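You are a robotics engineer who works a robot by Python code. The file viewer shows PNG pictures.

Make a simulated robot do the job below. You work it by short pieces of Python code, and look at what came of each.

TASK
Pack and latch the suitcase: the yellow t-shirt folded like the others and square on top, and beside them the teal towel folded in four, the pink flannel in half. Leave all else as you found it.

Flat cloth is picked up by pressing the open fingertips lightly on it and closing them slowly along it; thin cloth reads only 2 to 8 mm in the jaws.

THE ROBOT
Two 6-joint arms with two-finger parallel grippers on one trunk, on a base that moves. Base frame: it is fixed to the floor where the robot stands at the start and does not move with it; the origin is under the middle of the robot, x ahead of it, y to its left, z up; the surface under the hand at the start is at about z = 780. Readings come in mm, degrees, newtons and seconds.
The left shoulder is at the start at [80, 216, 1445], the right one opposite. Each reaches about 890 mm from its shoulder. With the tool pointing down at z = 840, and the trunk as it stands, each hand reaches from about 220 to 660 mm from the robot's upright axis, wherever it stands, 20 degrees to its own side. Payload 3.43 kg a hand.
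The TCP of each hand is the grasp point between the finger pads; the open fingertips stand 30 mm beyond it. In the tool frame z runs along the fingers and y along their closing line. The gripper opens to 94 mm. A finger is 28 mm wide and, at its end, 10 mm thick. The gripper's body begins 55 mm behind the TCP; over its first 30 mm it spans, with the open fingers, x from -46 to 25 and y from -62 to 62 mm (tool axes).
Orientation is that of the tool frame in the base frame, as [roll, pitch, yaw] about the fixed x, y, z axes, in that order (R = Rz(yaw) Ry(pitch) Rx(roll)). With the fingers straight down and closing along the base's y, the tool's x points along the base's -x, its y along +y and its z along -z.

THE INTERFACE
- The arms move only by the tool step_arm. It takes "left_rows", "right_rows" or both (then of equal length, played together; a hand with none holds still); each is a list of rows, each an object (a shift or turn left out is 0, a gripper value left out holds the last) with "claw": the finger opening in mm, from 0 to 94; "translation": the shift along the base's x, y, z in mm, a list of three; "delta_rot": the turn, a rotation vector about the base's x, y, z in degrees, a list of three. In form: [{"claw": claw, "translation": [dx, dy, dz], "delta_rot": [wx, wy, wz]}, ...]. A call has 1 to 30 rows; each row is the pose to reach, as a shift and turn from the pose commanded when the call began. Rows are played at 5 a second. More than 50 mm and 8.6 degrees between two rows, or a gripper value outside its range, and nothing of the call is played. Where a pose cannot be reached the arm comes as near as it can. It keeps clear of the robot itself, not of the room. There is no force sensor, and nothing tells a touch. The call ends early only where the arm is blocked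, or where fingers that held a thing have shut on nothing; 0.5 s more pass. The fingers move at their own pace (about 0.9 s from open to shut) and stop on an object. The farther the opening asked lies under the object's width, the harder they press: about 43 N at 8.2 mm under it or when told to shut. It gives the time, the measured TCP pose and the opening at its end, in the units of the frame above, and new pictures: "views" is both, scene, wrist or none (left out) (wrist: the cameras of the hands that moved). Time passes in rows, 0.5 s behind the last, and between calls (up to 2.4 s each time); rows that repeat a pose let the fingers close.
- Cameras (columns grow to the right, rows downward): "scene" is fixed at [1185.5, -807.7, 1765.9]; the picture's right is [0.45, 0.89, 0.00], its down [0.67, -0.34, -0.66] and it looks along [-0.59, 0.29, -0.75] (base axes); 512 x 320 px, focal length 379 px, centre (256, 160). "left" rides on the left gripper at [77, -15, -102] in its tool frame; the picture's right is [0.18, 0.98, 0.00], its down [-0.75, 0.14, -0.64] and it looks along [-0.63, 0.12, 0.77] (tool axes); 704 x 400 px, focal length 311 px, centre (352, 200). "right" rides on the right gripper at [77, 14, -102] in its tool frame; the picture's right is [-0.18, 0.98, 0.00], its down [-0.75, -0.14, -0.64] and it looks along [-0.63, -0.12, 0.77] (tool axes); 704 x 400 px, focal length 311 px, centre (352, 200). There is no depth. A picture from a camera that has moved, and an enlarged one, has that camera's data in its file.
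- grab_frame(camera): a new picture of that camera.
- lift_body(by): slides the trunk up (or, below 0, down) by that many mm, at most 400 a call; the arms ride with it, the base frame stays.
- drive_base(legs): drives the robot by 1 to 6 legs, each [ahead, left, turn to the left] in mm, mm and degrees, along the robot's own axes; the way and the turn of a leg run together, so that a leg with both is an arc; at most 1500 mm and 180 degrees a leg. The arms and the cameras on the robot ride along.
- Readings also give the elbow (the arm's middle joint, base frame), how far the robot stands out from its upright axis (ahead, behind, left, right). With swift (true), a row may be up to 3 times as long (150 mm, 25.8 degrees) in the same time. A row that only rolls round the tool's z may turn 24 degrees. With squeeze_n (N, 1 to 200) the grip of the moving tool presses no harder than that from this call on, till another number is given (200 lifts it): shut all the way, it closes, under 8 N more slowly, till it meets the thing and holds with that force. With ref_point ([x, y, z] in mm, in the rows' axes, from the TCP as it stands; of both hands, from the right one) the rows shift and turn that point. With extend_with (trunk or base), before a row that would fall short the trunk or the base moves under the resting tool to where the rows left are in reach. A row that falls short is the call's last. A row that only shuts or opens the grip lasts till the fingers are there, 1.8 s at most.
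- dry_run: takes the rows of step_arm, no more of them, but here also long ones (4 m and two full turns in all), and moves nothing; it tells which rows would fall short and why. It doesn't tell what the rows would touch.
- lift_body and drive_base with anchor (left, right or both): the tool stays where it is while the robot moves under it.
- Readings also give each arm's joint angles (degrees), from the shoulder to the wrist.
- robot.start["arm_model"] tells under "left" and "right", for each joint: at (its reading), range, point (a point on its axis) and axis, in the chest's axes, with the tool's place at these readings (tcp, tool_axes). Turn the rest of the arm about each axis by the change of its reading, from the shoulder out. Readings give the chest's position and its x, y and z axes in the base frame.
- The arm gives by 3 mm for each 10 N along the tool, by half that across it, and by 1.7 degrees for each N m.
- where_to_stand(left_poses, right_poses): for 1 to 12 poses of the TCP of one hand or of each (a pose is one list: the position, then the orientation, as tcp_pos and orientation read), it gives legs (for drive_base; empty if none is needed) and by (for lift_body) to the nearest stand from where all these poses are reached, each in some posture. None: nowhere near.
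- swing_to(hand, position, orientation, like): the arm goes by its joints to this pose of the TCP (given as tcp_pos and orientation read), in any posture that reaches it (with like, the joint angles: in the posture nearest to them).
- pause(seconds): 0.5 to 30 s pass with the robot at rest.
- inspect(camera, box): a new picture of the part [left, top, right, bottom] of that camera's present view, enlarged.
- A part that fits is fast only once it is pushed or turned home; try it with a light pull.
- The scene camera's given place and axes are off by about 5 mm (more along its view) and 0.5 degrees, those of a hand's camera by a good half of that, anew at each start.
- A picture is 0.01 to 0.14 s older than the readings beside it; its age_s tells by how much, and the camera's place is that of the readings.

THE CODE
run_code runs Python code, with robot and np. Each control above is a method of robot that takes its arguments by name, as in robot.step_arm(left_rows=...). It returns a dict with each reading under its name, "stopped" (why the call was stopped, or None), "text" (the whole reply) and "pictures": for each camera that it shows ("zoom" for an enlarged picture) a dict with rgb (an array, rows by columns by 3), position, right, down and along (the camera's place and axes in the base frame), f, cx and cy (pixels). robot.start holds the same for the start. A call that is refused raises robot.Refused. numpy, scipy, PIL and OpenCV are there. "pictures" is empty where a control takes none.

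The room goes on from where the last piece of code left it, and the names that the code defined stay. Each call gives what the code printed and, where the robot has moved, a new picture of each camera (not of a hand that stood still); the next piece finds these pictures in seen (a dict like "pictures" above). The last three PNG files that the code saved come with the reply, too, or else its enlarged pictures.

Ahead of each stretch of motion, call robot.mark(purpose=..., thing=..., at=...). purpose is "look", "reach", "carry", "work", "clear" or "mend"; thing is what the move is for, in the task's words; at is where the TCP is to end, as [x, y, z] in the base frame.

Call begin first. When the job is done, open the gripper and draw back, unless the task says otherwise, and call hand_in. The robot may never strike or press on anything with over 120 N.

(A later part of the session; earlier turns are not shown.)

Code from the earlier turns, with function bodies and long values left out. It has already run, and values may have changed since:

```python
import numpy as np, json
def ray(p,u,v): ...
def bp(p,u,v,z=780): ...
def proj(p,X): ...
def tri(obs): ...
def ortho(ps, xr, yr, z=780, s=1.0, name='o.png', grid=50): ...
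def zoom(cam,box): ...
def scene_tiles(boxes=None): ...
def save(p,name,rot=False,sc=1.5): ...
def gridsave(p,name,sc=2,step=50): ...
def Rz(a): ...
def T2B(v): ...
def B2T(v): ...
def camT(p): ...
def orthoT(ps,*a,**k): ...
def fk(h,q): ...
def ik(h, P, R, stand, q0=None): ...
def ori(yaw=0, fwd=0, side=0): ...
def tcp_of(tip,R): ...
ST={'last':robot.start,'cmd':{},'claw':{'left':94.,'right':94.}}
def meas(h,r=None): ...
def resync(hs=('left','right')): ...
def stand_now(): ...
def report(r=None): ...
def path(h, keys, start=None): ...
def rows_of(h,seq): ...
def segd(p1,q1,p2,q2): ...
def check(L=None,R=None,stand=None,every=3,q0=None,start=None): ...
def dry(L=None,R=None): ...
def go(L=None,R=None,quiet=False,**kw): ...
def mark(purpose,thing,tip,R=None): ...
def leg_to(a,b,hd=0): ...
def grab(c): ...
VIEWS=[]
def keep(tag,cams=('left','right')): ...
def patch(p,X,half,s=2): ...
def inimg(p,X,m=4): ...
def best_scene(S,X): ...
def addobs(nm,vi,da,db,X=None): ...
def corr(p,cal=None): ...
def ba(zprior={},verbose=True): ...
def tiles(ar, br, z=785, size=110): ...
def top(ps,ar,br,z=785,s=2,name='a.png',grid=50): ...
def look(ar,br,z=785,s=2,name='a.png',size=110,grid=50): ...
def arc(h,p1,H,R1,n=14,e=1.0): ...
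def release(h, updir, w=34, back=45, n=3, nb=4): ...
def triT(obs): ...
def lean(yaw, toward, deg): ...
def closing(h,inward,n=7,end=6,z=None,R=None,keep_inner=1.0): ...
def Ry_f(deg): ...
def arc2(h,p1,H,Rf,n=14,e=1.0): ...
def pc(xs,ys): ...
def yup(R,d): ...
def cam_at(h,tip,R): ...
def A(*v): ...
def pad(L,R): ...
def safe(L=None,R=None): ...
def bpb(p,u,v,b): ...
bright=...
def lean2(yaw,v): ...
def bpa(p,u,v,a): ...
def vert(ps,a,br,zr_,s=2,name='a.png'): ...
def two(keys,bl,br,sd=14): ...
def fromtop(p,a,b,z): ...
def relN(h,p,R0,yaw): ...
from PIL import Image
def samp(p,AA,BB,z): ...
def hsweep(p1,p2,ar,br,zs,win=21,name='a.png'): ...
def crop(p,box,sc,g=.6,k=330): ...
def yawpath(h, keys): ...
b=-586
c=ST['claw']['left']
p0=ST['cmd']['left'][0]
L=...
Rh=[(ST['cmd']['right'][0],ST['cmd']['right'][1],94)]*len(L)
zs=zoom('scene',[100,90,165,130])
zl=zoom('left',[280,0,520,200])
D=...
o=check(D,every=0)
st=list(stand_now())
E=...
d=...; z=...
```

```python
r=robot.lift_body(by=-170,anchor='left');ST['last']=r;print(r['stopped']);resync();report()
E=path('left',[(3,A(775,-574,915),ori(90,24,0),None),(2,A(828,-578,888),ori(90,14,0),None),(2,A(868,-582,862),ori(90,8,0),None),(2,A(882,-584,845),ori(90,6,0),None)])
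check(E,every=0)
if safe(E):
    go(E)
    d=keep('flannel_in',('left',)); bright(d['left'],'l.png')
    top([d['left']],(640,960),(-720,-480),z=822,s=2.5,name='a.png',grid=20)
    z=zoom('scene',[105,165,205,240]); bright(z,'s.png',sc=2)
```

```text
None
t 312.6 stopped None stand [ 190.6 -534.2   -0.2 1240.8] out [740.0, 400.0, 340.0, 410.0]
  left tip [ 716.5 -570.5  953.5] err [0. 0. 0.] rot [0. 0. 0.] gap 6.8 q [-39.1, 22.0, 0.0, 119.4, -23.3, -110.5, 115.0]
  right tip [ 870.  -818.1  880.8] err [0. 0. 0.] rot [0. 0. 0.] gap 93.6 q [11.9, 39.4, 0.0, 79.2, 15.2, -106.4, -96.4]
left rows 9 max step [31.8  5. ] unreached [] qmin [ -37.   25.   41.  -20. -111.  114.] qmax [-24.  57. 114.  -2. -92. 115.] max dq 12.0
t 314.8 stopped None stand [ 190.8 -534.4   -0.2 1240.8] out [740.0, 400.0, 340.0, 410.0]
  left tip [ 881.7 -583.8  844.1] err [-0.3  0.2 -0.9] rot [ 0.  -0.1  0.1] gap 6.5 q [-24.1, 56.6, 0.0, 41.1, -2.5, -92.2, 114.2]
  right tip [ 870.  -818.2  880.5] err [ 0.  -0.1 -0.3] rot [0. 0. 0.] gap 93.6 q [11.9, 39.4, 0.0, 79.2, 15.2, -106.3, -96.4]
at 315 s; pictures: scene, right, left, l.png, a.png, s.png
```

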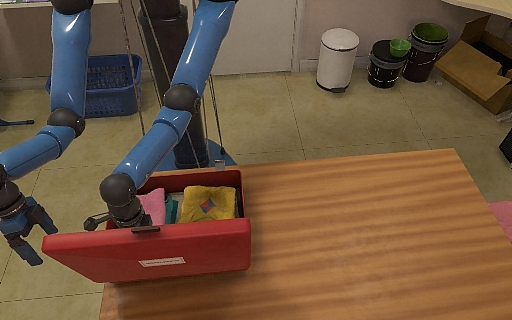

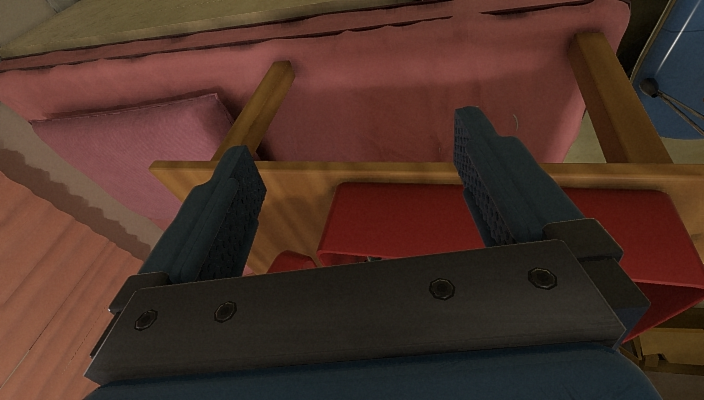

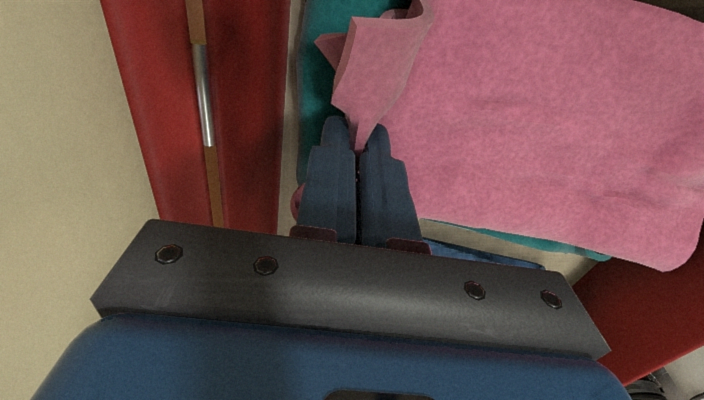

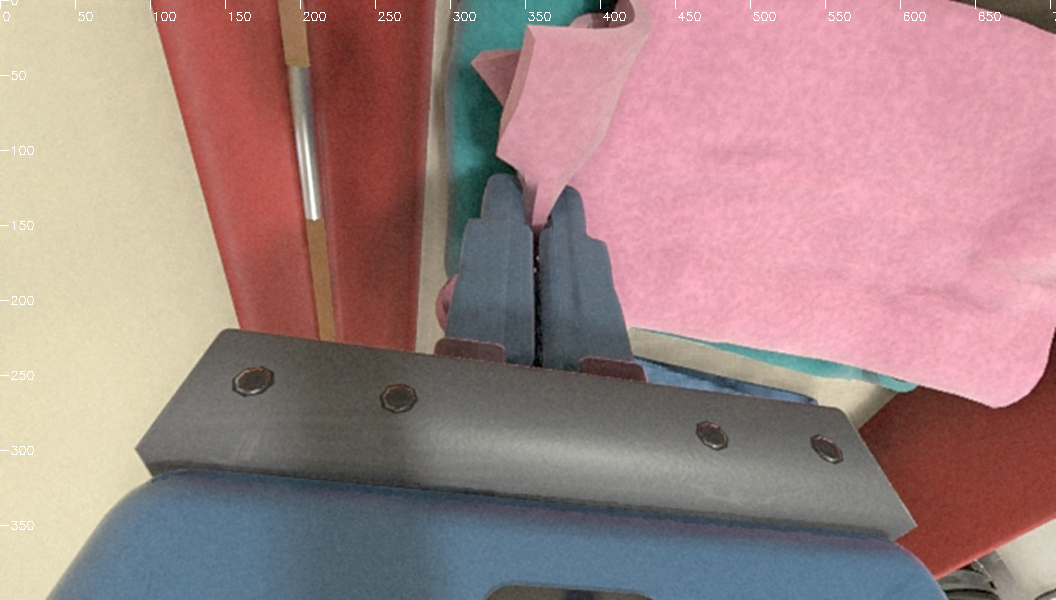

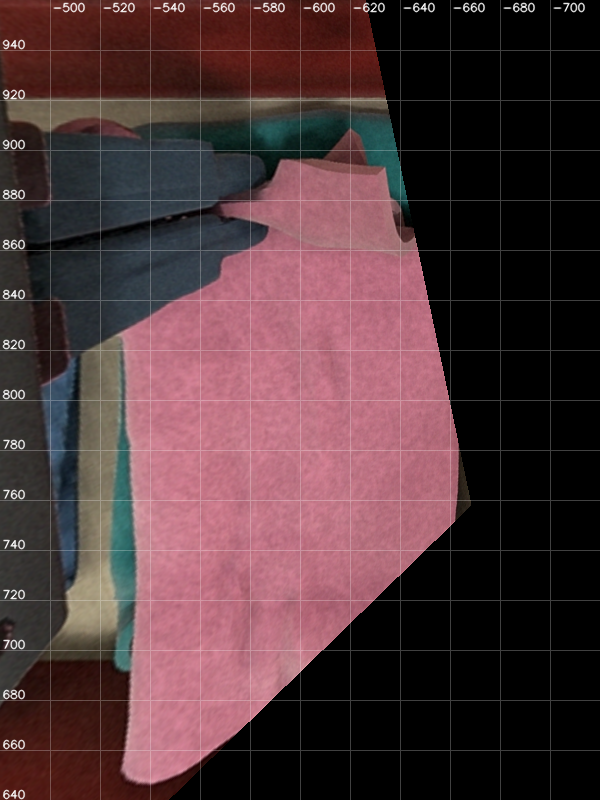

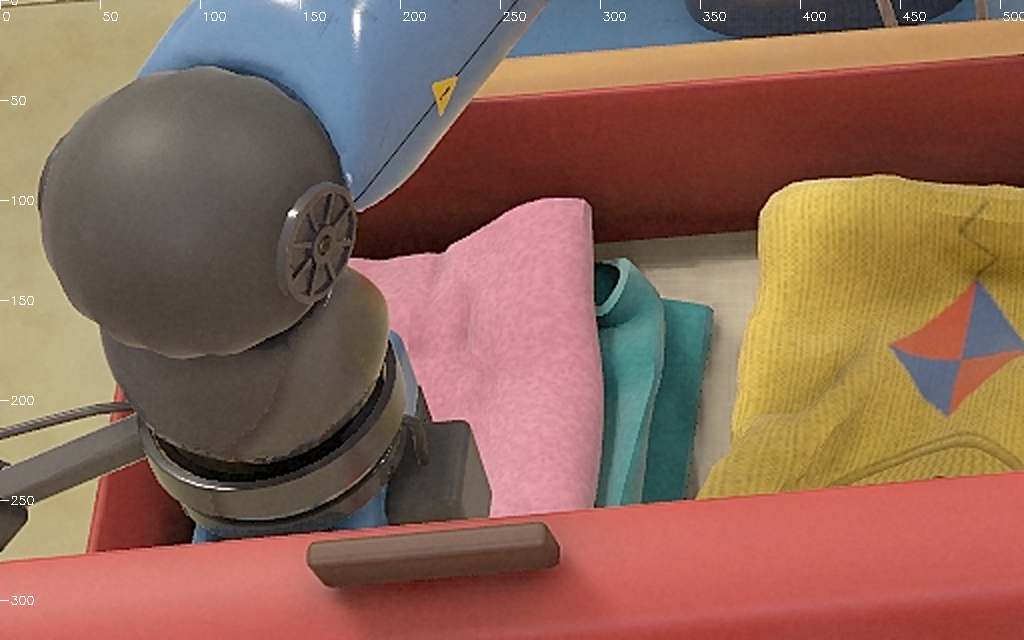

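```python
z=zoom('scene',[140,180,190,215]); z['cam']='scene'; bright(z,'s.png',sc=2.4,g=.6,k=310)
zl=zoom('left',[500,150,704,300]); zl['cam']='left'; bright(zl,'l.png',sc=1.7,g=.6,k=310)
```

```text
at 315 s; pictures: s.png, l.png
```

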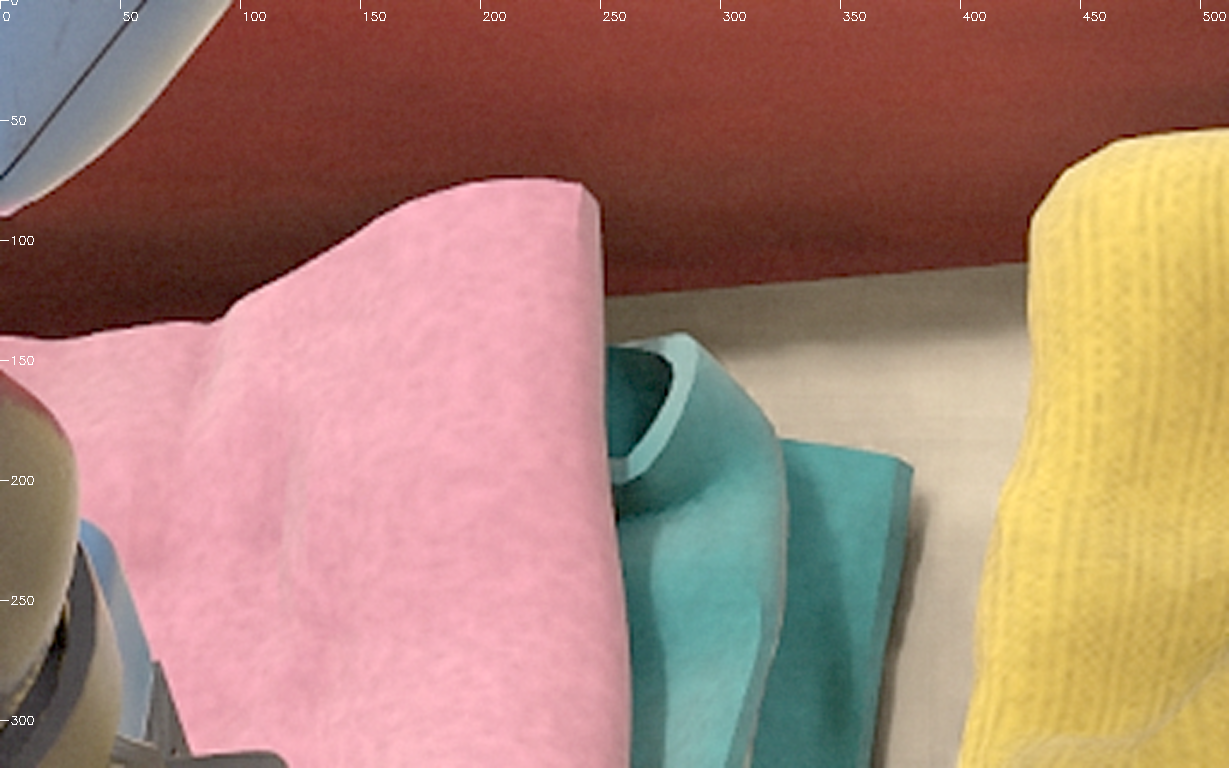

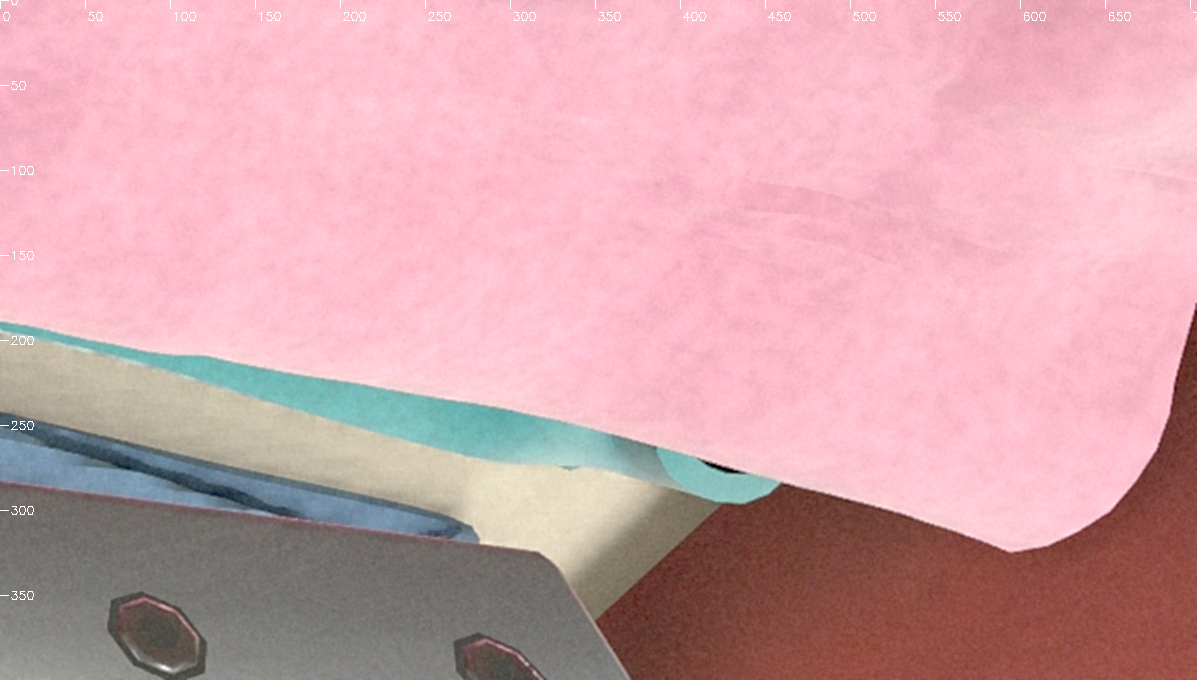

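```python
b=-584
D=path('left',[(2,A(879,b,830),ori(90,6,0),None),(1,A(879,b,829),ori(90,6,0),6),(3,A(892,b,831),ori(90,8,0),32),(1,A(893,b,832),ori(90,8,0),32),(3,A(899,b,854),ori(90,9,0),32),(2,A(888,b,892),ori(90,14,0),32),(3,A(845,b+4,945),ori(90,22,0),32)])
check(D,every=0)
if safe(D):
    mark('clear','pink flannel',D[-1][0],D[-1][1]); go(D)
    d=keep('flannel_rel',('left',)); bright(d['left'],'l.png')
    top([d['left']],(640,960),(-720,-440),z=822,s=2.5,name='a.png',grid=20)
    z=zoom('scene',[105,165,205,240]); bright(z,'s.png',sc=2)
```

```text
left rows 15 max step [25.7  2.7] unreached [] qmin [ -28.   43.   36.  -11. -107.  113.] qmax [-24.  58.  84.  -2. -87. 114.] max dq 10.0
t 318.4 stopped None stand [ 191.1 -534.3   -0.2 1240.8] out [740.0, 400.0, 340.0, 410.0]
  left tip [ 844.9 -580.   943.3] err [-0.1  0.  -1.7] rot [-0.1 -0.2 -0.1] gap 32.4 q [-28.1, 42.9, 0.0, 84.0, -10.7, -106.8, 113.3]
  right tip [ 870.3 -818.1  880.4] err [ 0.3  0.  -0.4] rot [0. 0. 0.] gap 93.6 q [11.9, 39.4, 0.0, 79.2, 15.2, -106.3, -96.4]
at 318 s; pictures: scene, left, l.png, a.png, s.png
```

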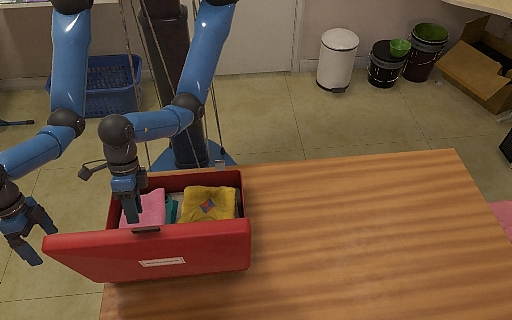

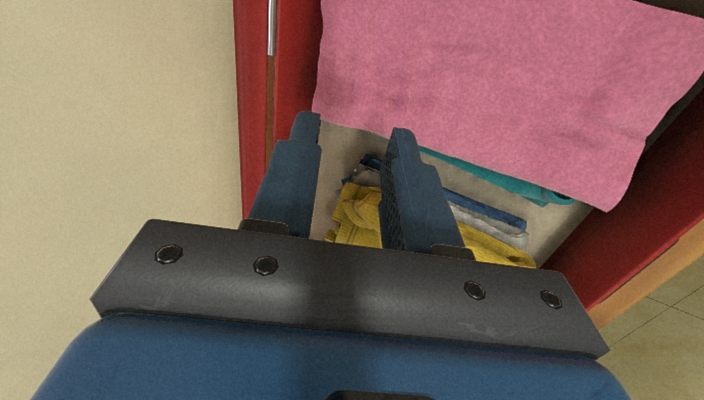

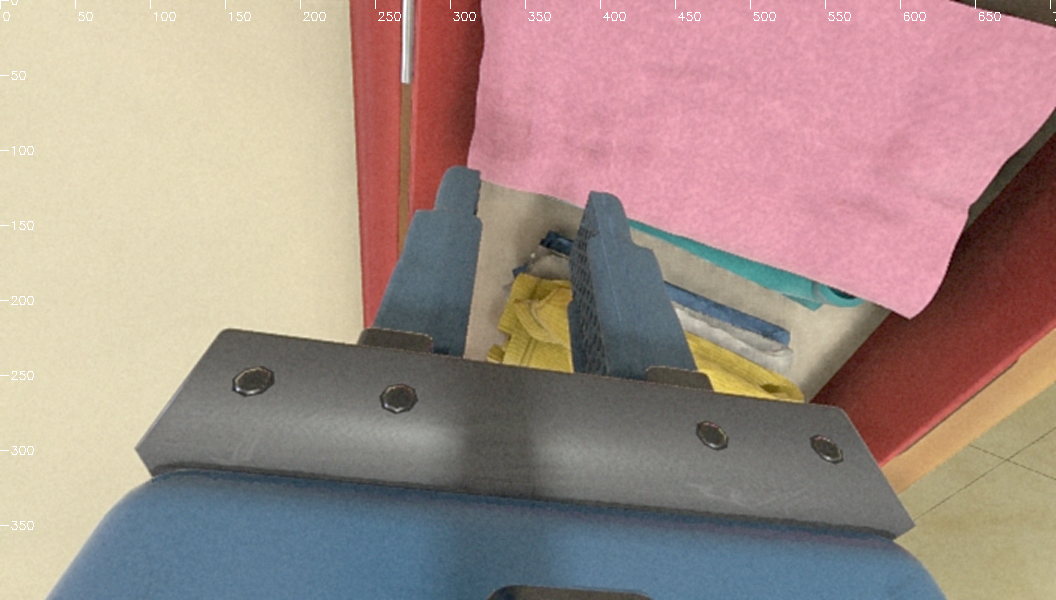

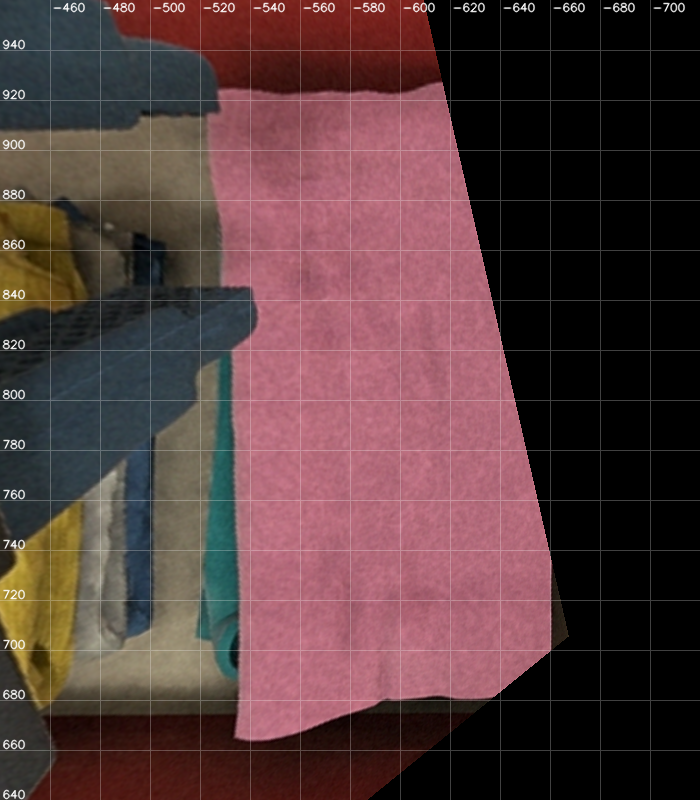

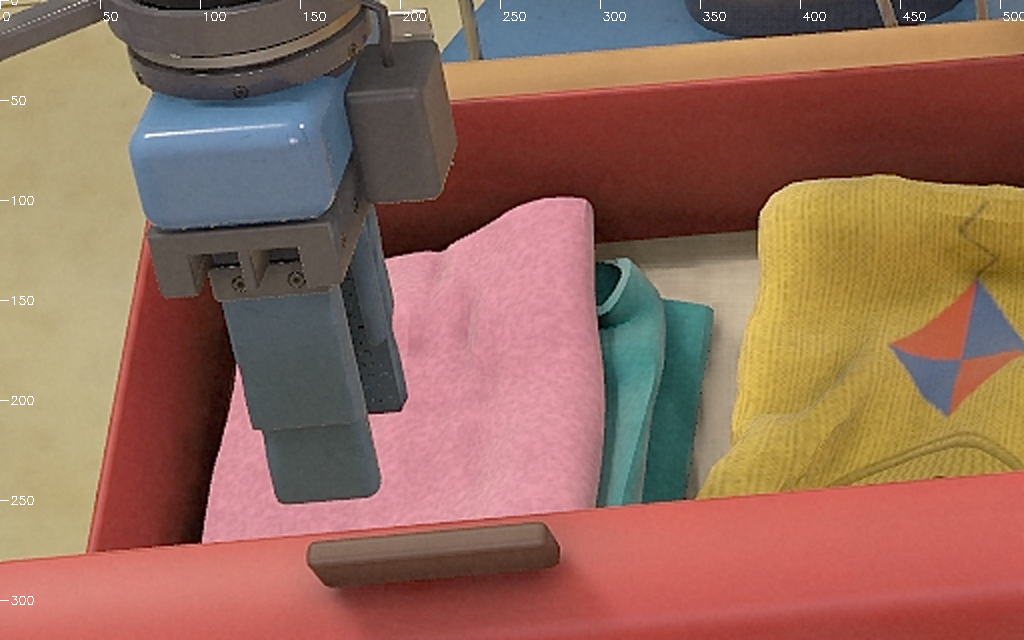

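```python
zs=zoom('scene',[140,180,190,215]); zs['cam']='scene'
zl=zoom('left',[500,150,660,240]); zl['cam']='left'; bright(zl,'l.png',sc=1.7,g=.6,k=310)
z['cam']='scene'
print('flannel corner',triT([(z,580/2,200/2),(d['left'],915/1.5,316/1.5)]))
print('bottom half corner',triT([(z,712/2,308/2),(d['left'],817/1.5,308/1.5)]))
print('curl front',triT([(z,628/2,259/2),(d['left'],858/1.5,305/1.5)]))
print('curl back',triT([(z,606/2,318/2),(d['left'],822/1.5,287/1.5)]))
for zz_ in (805,812): print(zz_,np.round(bp(camT(corr(z)),665/2,330/2,zz_)),np.round(bp(camT(corr(z)),655/2,400/2,zz_)))
```

```text
flannel corner (array([ 672.76219591, -543.22974955,  835.40370733]), [array([ 0.2, -1.3]), array([-1.1, -1. ])])
bottom half corner (array([ 692.10457409, -503.42001738,  788.94004147]), [array([ 0.1, -0.4]), array([-0.2, -0.2])])
curl front (array([ 687.52616572, -528.91205079,  816.99736507]), [array([ 0.2, -0.6]), array([-0.4, -0.4])])
curl back (array([ 711.42795776, -534.19779133,  819.32915218]), [array([ 1.4, -3.9]), array([-2.2, -2.9])])
805 [ 712. -517.  805.] [ 741. -519.  805.]
812 [ 717. -516.  812.] [ 746. -518.  812.]
at 318 s; pictures: l.png
```

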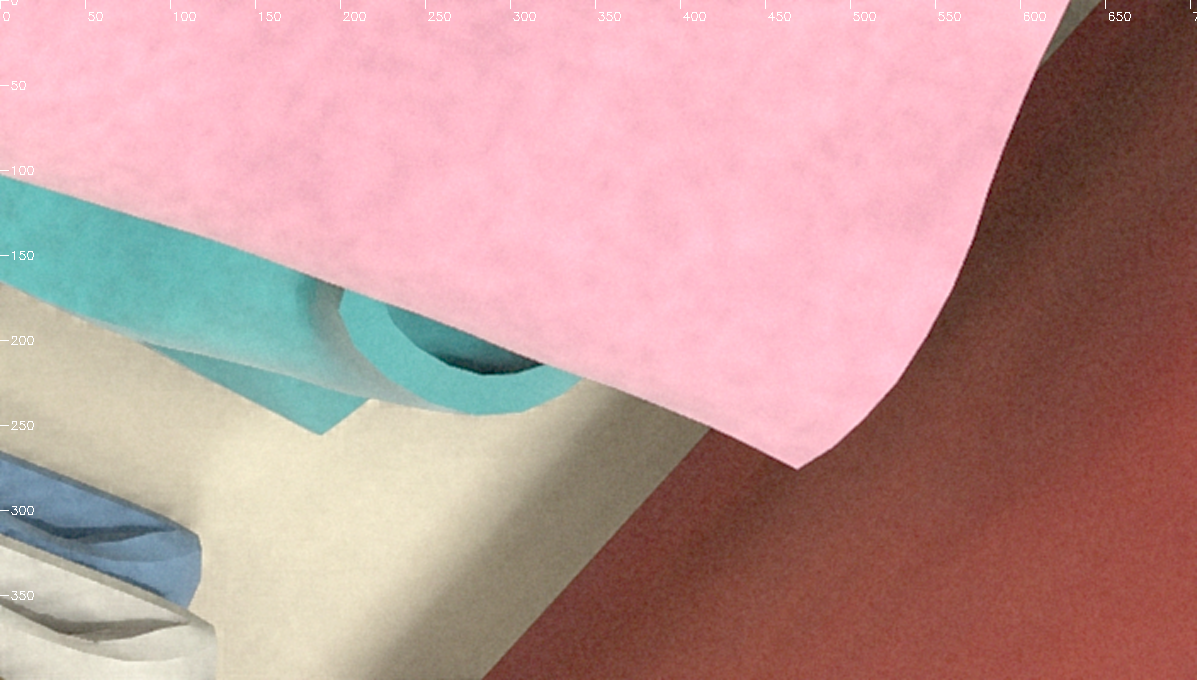

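```python
print([(i,v.get('tag'),v['cam']) for i,v in enumerate(VIEWS)][-3:])
_=hsweep(VIEWS[-2],VIEWS[-1],(660,860),(-670,-520),list(range(800,856,1)),win=19)
zs2=zoom('scene',[112,180,172,228]); zs2['cam']='scene'
zr=zoom('left',[300,0,704,230]); bright(zr,'l.png',sc=1.7,g=1.6,k=480)
```

```text
[(113, 'flannel_drape', 'right'), (114, 'flannel_in', 'left'), (115, 'flannel_rel', 'left')]
      b [-530 -550 -570 -590 -610 -630 -650]
a 850  847    .    .    .    .    .    .
a 835    .    .    .  822  826    .    .
a 820    .  817  829  824  824    .    .
a 805  831  833  829  824  823    .    .
a 790  827  832    .  821  823    .    .
a 775  826  830  826  821  821  822    .
a 760  825  829  823  820  819  823    .
a 745  823  828  823  822  821  835  808
a 730  823  828  827  824  822    .    .
a 715  824  829  830  824    .    .    .
a 700  851  829  842    .    .    .    .
a 685  836  839  822  803    .    .    .
a 670  837  840    .    .    .    .    .
at 318 s; pictures: l.png
```

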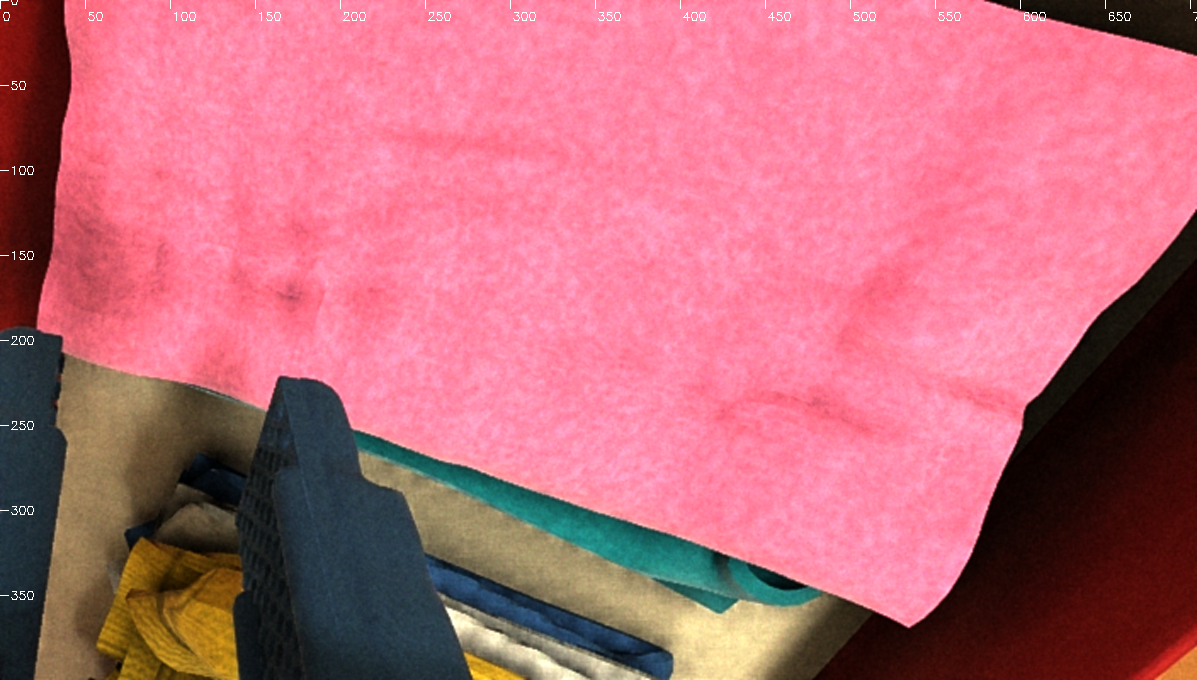

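```python
print('kink',triT([(z,445/2,251/2),(d['left'],968/1.5,207/1.5)]))
zt=zoom('scene',[120,215,175,245]); zt['cam']='scene'; bright(zt,'s.png',sc=2.4,g=.6,k=310)
for i,v in enumerate(VIEWS):
    c_=camT(corr(v));P=A(1040,-490,1160)-c_['position'];w=P@c_['along']
    if w>0:
        u=P@c_['right']/w*c_['f']+c_['cx'];vv=P@c_['down']/w*c_['f']+c_['cy']
        if -20<u<720 and -20<vv<330: print(i,v.get('tag'),v['cam'],round(u),round(vv),round(w))
print(np.round(camT(corr(zt))['position']))
```

```text
kink (array([ 679.84699143, -593.52985421,  820.16201304]), [array([ 0. , -0.1]), array([-0.1, -0.1])])
82 v40 left -19 203 198
88 towel_up left 157 236 204
[1390. -329. 1758.]
at 318 s; pictures: s.png
```

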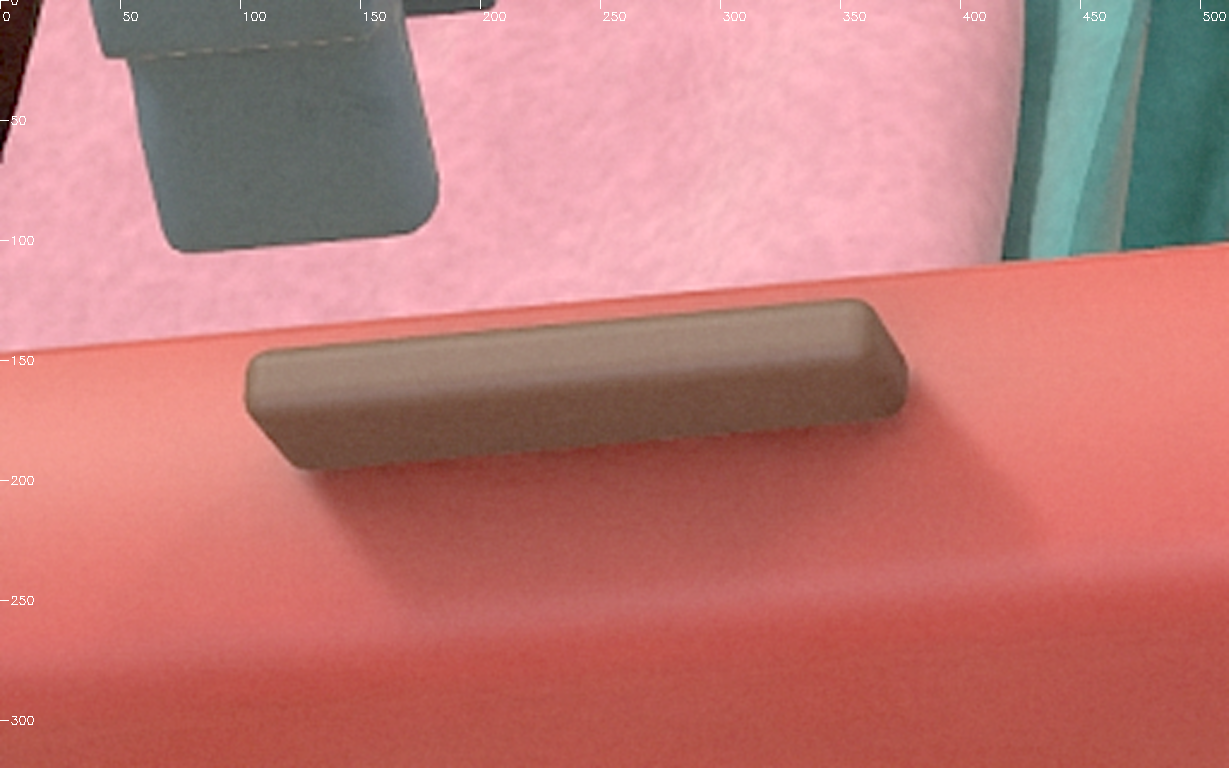

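```python
for fw,sd_ in [(0,0),(6,-10),(8,-15),(10,-15)]:
    s=''
    for p in [(735,-520,850),(725,-520,811),(692,-520,808),(700,-520,880)]:
        Rr=ori(90,fw,sd_);q,e,pts=ik('left',tcp_of(A(*p),Rr),Rr,stand_now(),ST['last']['left_joint angles']);s+=' | e%.0f el%.0f w%.0f'%(e,q[3],q[5])
    print(fw,sd_,s)
iv=[i for i,v in enumerate(VIEWS) if v.get('tag')=='flannel_hang' and v['cam']=='left'][0]
Image.fromarray(np.hstack([crop(VIEWS[iv],(480,0,640,120),5),crop(VIEWS[88],(110,150,270,270),5)])).save('a.png');print(iv)
```

```text
0 0  | e27 el93 w-115 | e8 el91 w-115 | e16 el98 w-115 | e54 el105 w-115
6 -10  | e3 el100 w-115 | e0 el99 w-110 | e0 el105 w-112 | e27 el112 w-115
8 -15  | e0 el103 w-113 | e0 el101 w-107 | e0 el108 w-108 | e15 el113 w-115
10 -15  | e0 el104 w-111 | e0 el103 w-106 | e0 el109 w-107 | e10 el114 w-115
106
at 318 s; pictures: a.png
```

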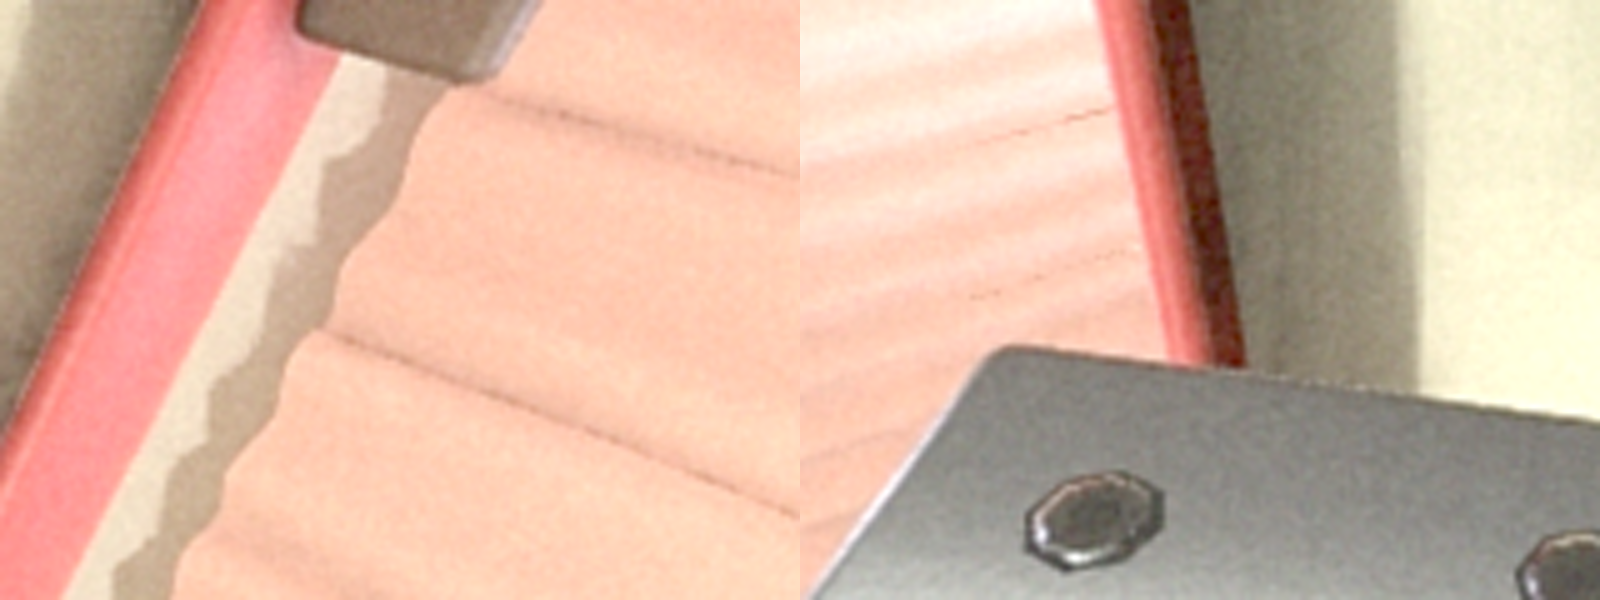

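```python
print('tab top front right',triT([(zt,256/2.4,353/2.4),(VIEWS[106],480+478/5,80/5)]))
D=path('left',[(4,A(775,-535,880),ori(90,16,-10),0),(3,A(734,-524,832),ori(90,9,-15),0),(2,A(728,-524,807),ori(90,7,-15),0),(4,A(697,-524,805),ori(90,6,-15),0)])
check(D,every=0)
if safe(D):
    mark('mend','teal towel',D[-1][0],D[-1][1]); go(D)
    d=keep('brush',('left',)); bright(d['left'],'l.png')
    z=zoom('scene',[125,165,205,220]); bright(z,'s.png',sc=2)
```

```text
tab top front right (array([1015.71084361, -514.43152435, 1166.43284179]), [array([16.4, -0.8]), array([-2.7,  9. ])])
left rows 13 max step [29.3  2.9] unreached [] qmin [ -26.   16.   90.   -7. -110.  113.] qmax [ -18.   39.  105.   13. -107.  115.] max dq 5.0
t 321.5 stopped None stand [ 190.5 -534.2   -0.2 1240.9] out [740.0, 400.0, 340.0, 410.0]
  left tip [ 696.3 -523.7  803.6] err [-0.7  0.3 -1.4] rot [-0.  -0.4  0.2] gap 0.0 q [-19.7, 15.3, 0.0, 105.0, 12.5, -108.5, 115.2]
  right tip [ 869.8 -818.1  880.8] err [-0.1  0.1  0. ] rot [0. 0. 0.] gap 93.6 q [11.9, 39.4, 0.0, 79.2, 15.2, -106.3, -96.4]
at 322 s; pictures: scene, left, l.png, s.png
```

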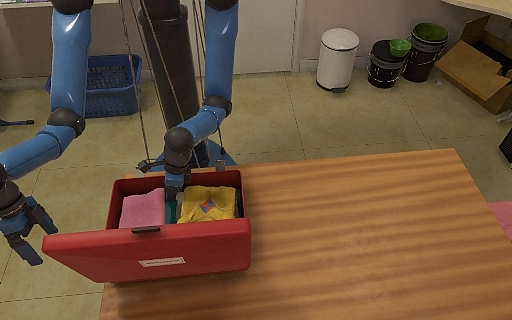

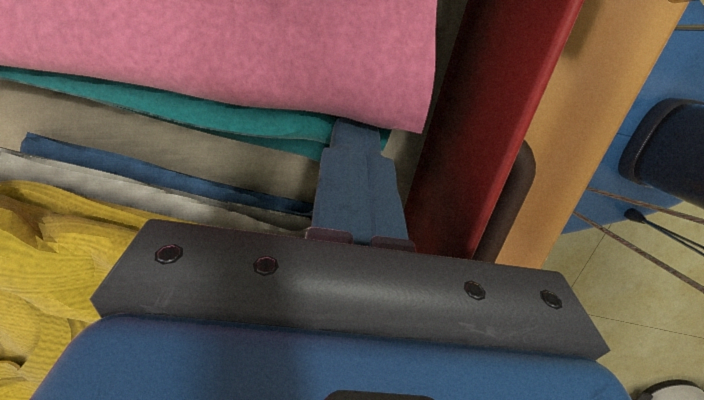

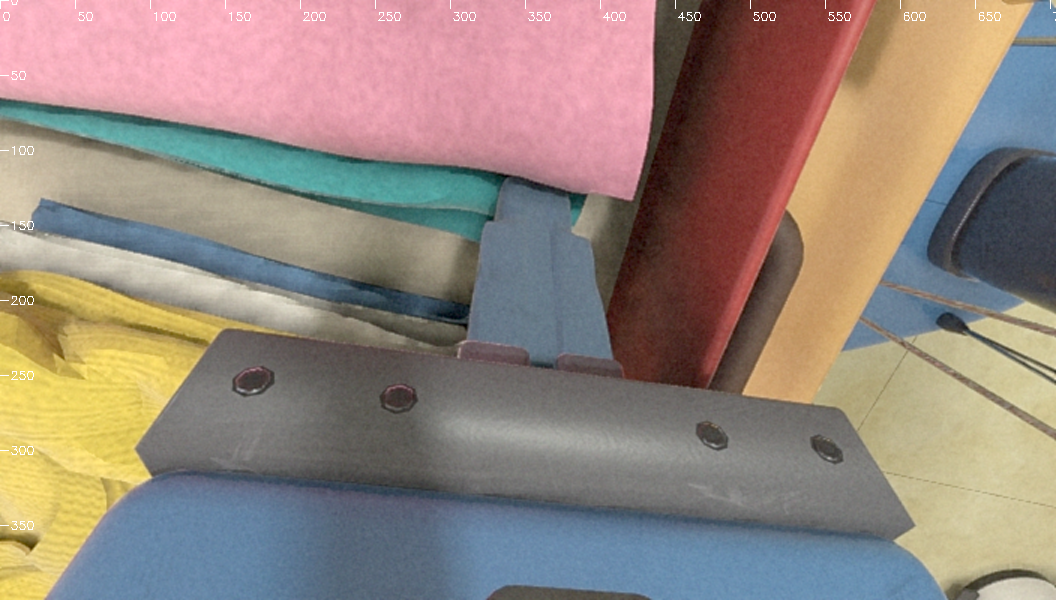

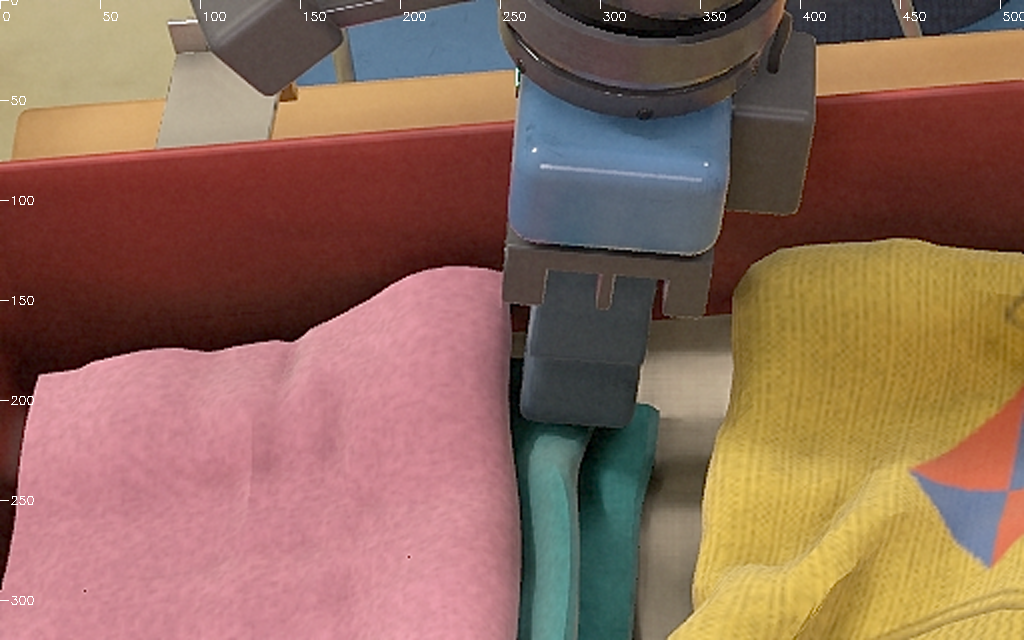

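```python
mark('clear','teal towel',A(696,-524,995),ori(90,6,-15))
r=robot.lift_body(by=190);ST['last']=r;resync();report()
d=keep('packed'); bright(d['left'],'l.png')
zr=zoom('right',[340,100,660,270]); bright(zr,'r.png')
z=zoom('scene',[105,160,255,250]); bright(z,'s.png',sc=2.4)
```

```text
t 324.4 stopped None stand [ 190.9 -534.1   -0.2 1429.7] out [740.0, 400.0, 340.0, 410.0]
  left tip [ 696.6 -523.9  993.1] err [0. 0. 0.] rot [0. 0. 0.] gap 0.0 q [-19.7, 15.4, 0.0, 105.0, 12.5, -108.7, 115.3]
  right tip [ 870.2 -817.3 1069.8] err [0. 0. 0.] rot [0. 0. 0.] gap 93.6 q [11.8, 39.4, 0.0, 79.2, 15.2, -106.4, -96.3]
at 324 s; pictures: scene, right, left, l.png, r.png, s.png
```

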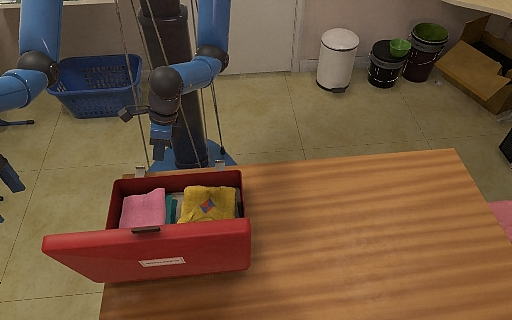

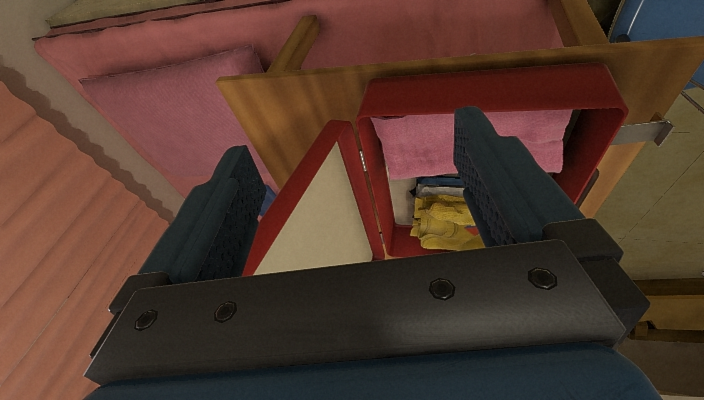

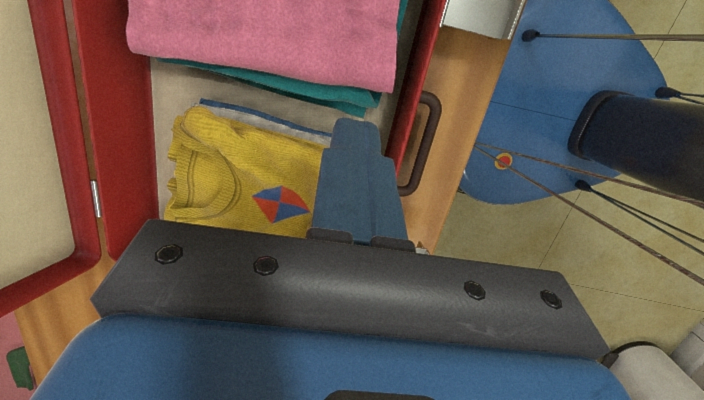

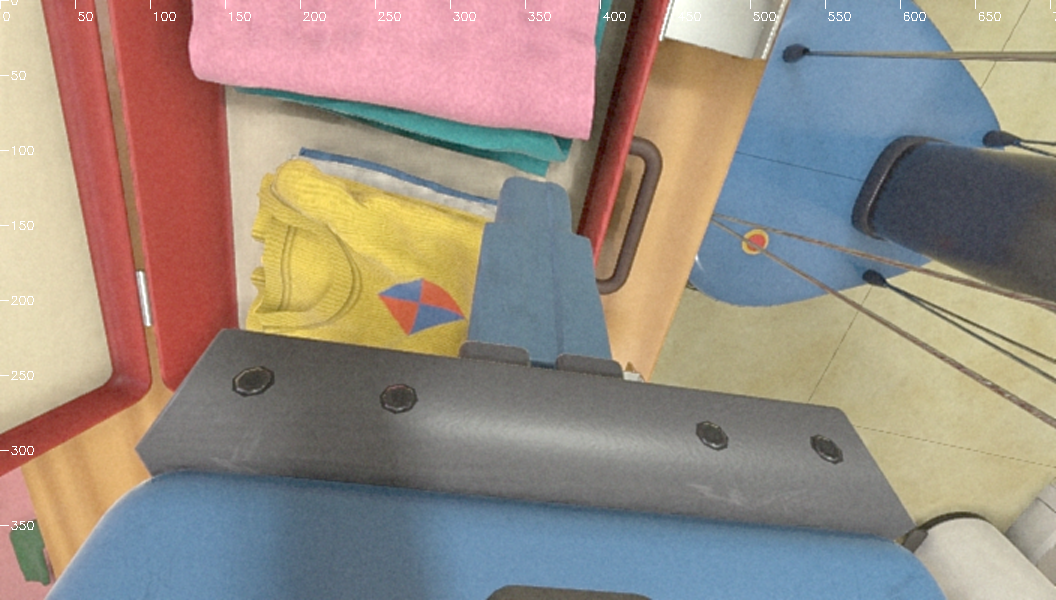

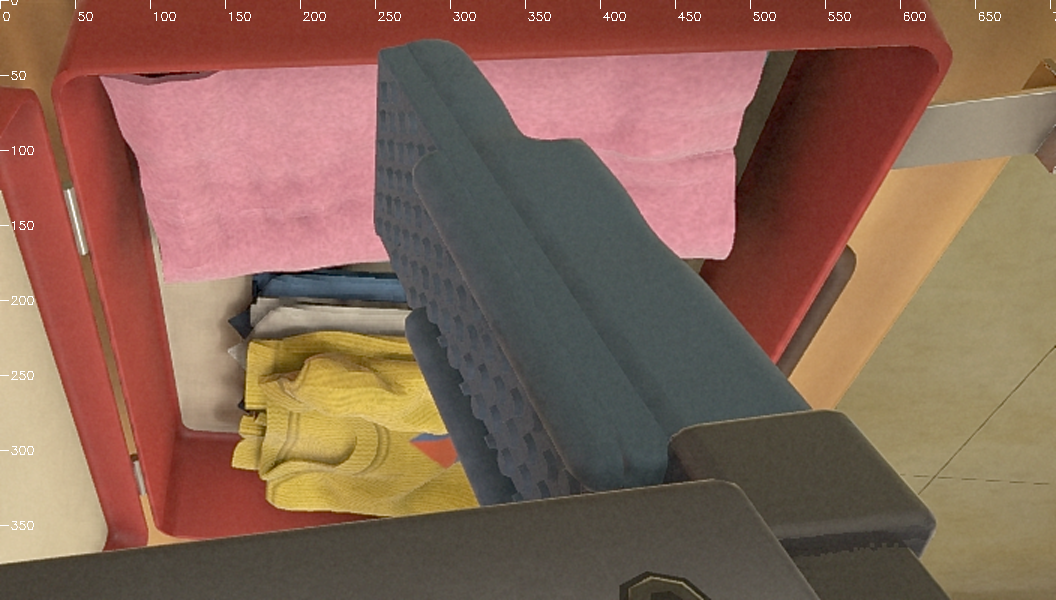

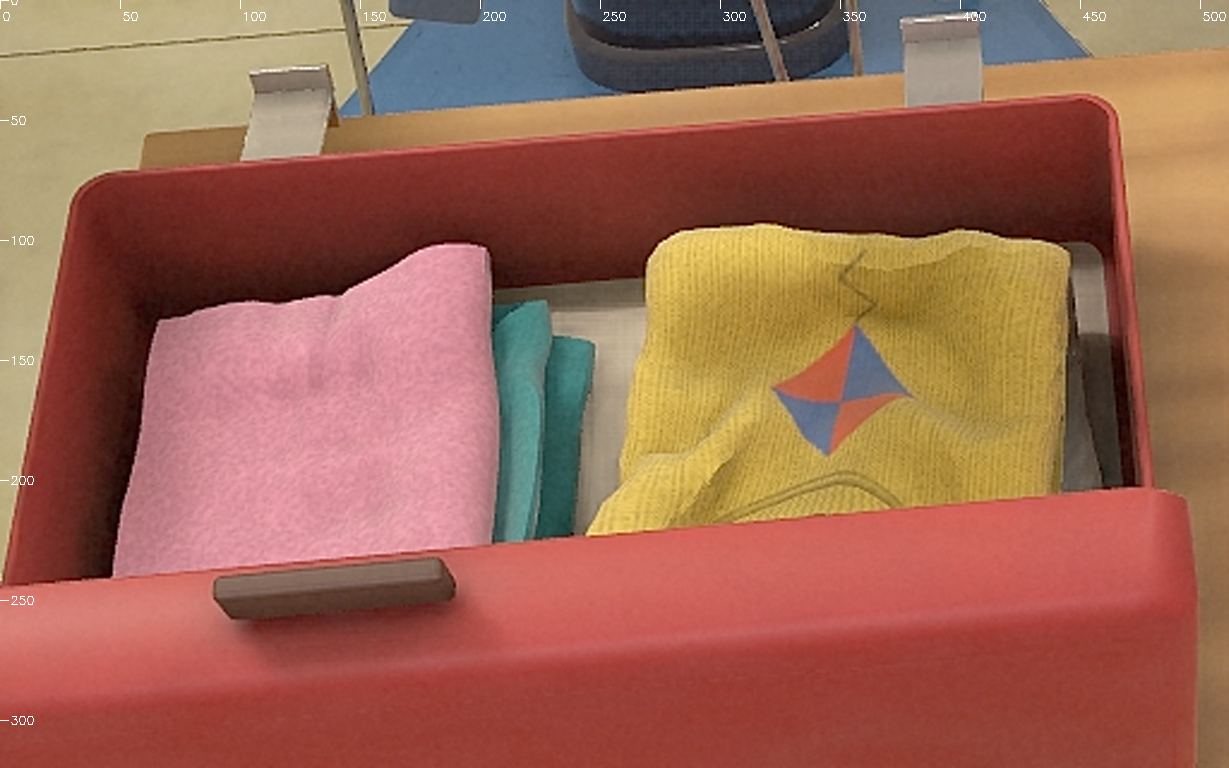

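```python
zr['cam']='right'
z3=zoom('right',[355,105,425,150]); z3['cam']='right'; bright(z3,'r.png',g=.6,k=330)
print('flannel back right corner',[np.round(bpa(zr,101/1.5,78/1.5,a_)) for a_ in (920,926,932)])
print('flannel back left',triT([(zr,165/1.5,281/1.5),(d['left'],197/1.5,76/1.5)]))
z['cam']='scene'
# latches
zl=zoom('left',[420,0,560,80]); zl['cam']='left'; bright(zl,'l.png',g=.9,k=260)
z4=zoom('right',[595,100,690,160]); z4['cam']='right'; bright(z4,'r2.png',g=.6,k=330)
```

```text
flannel back right corner [array([ 920., -675.,  865.]), array([ 926., -659.,  844.]), array([ 932., -643.,  824.])]
flannel back left (array([ 915.33257906, -525.79271152,  837.34218014]), [array([-0.4,  0.3]), array([ 0.5, -0.1])])
at 324 s; pictures: r.png, l.png, r2.png
```

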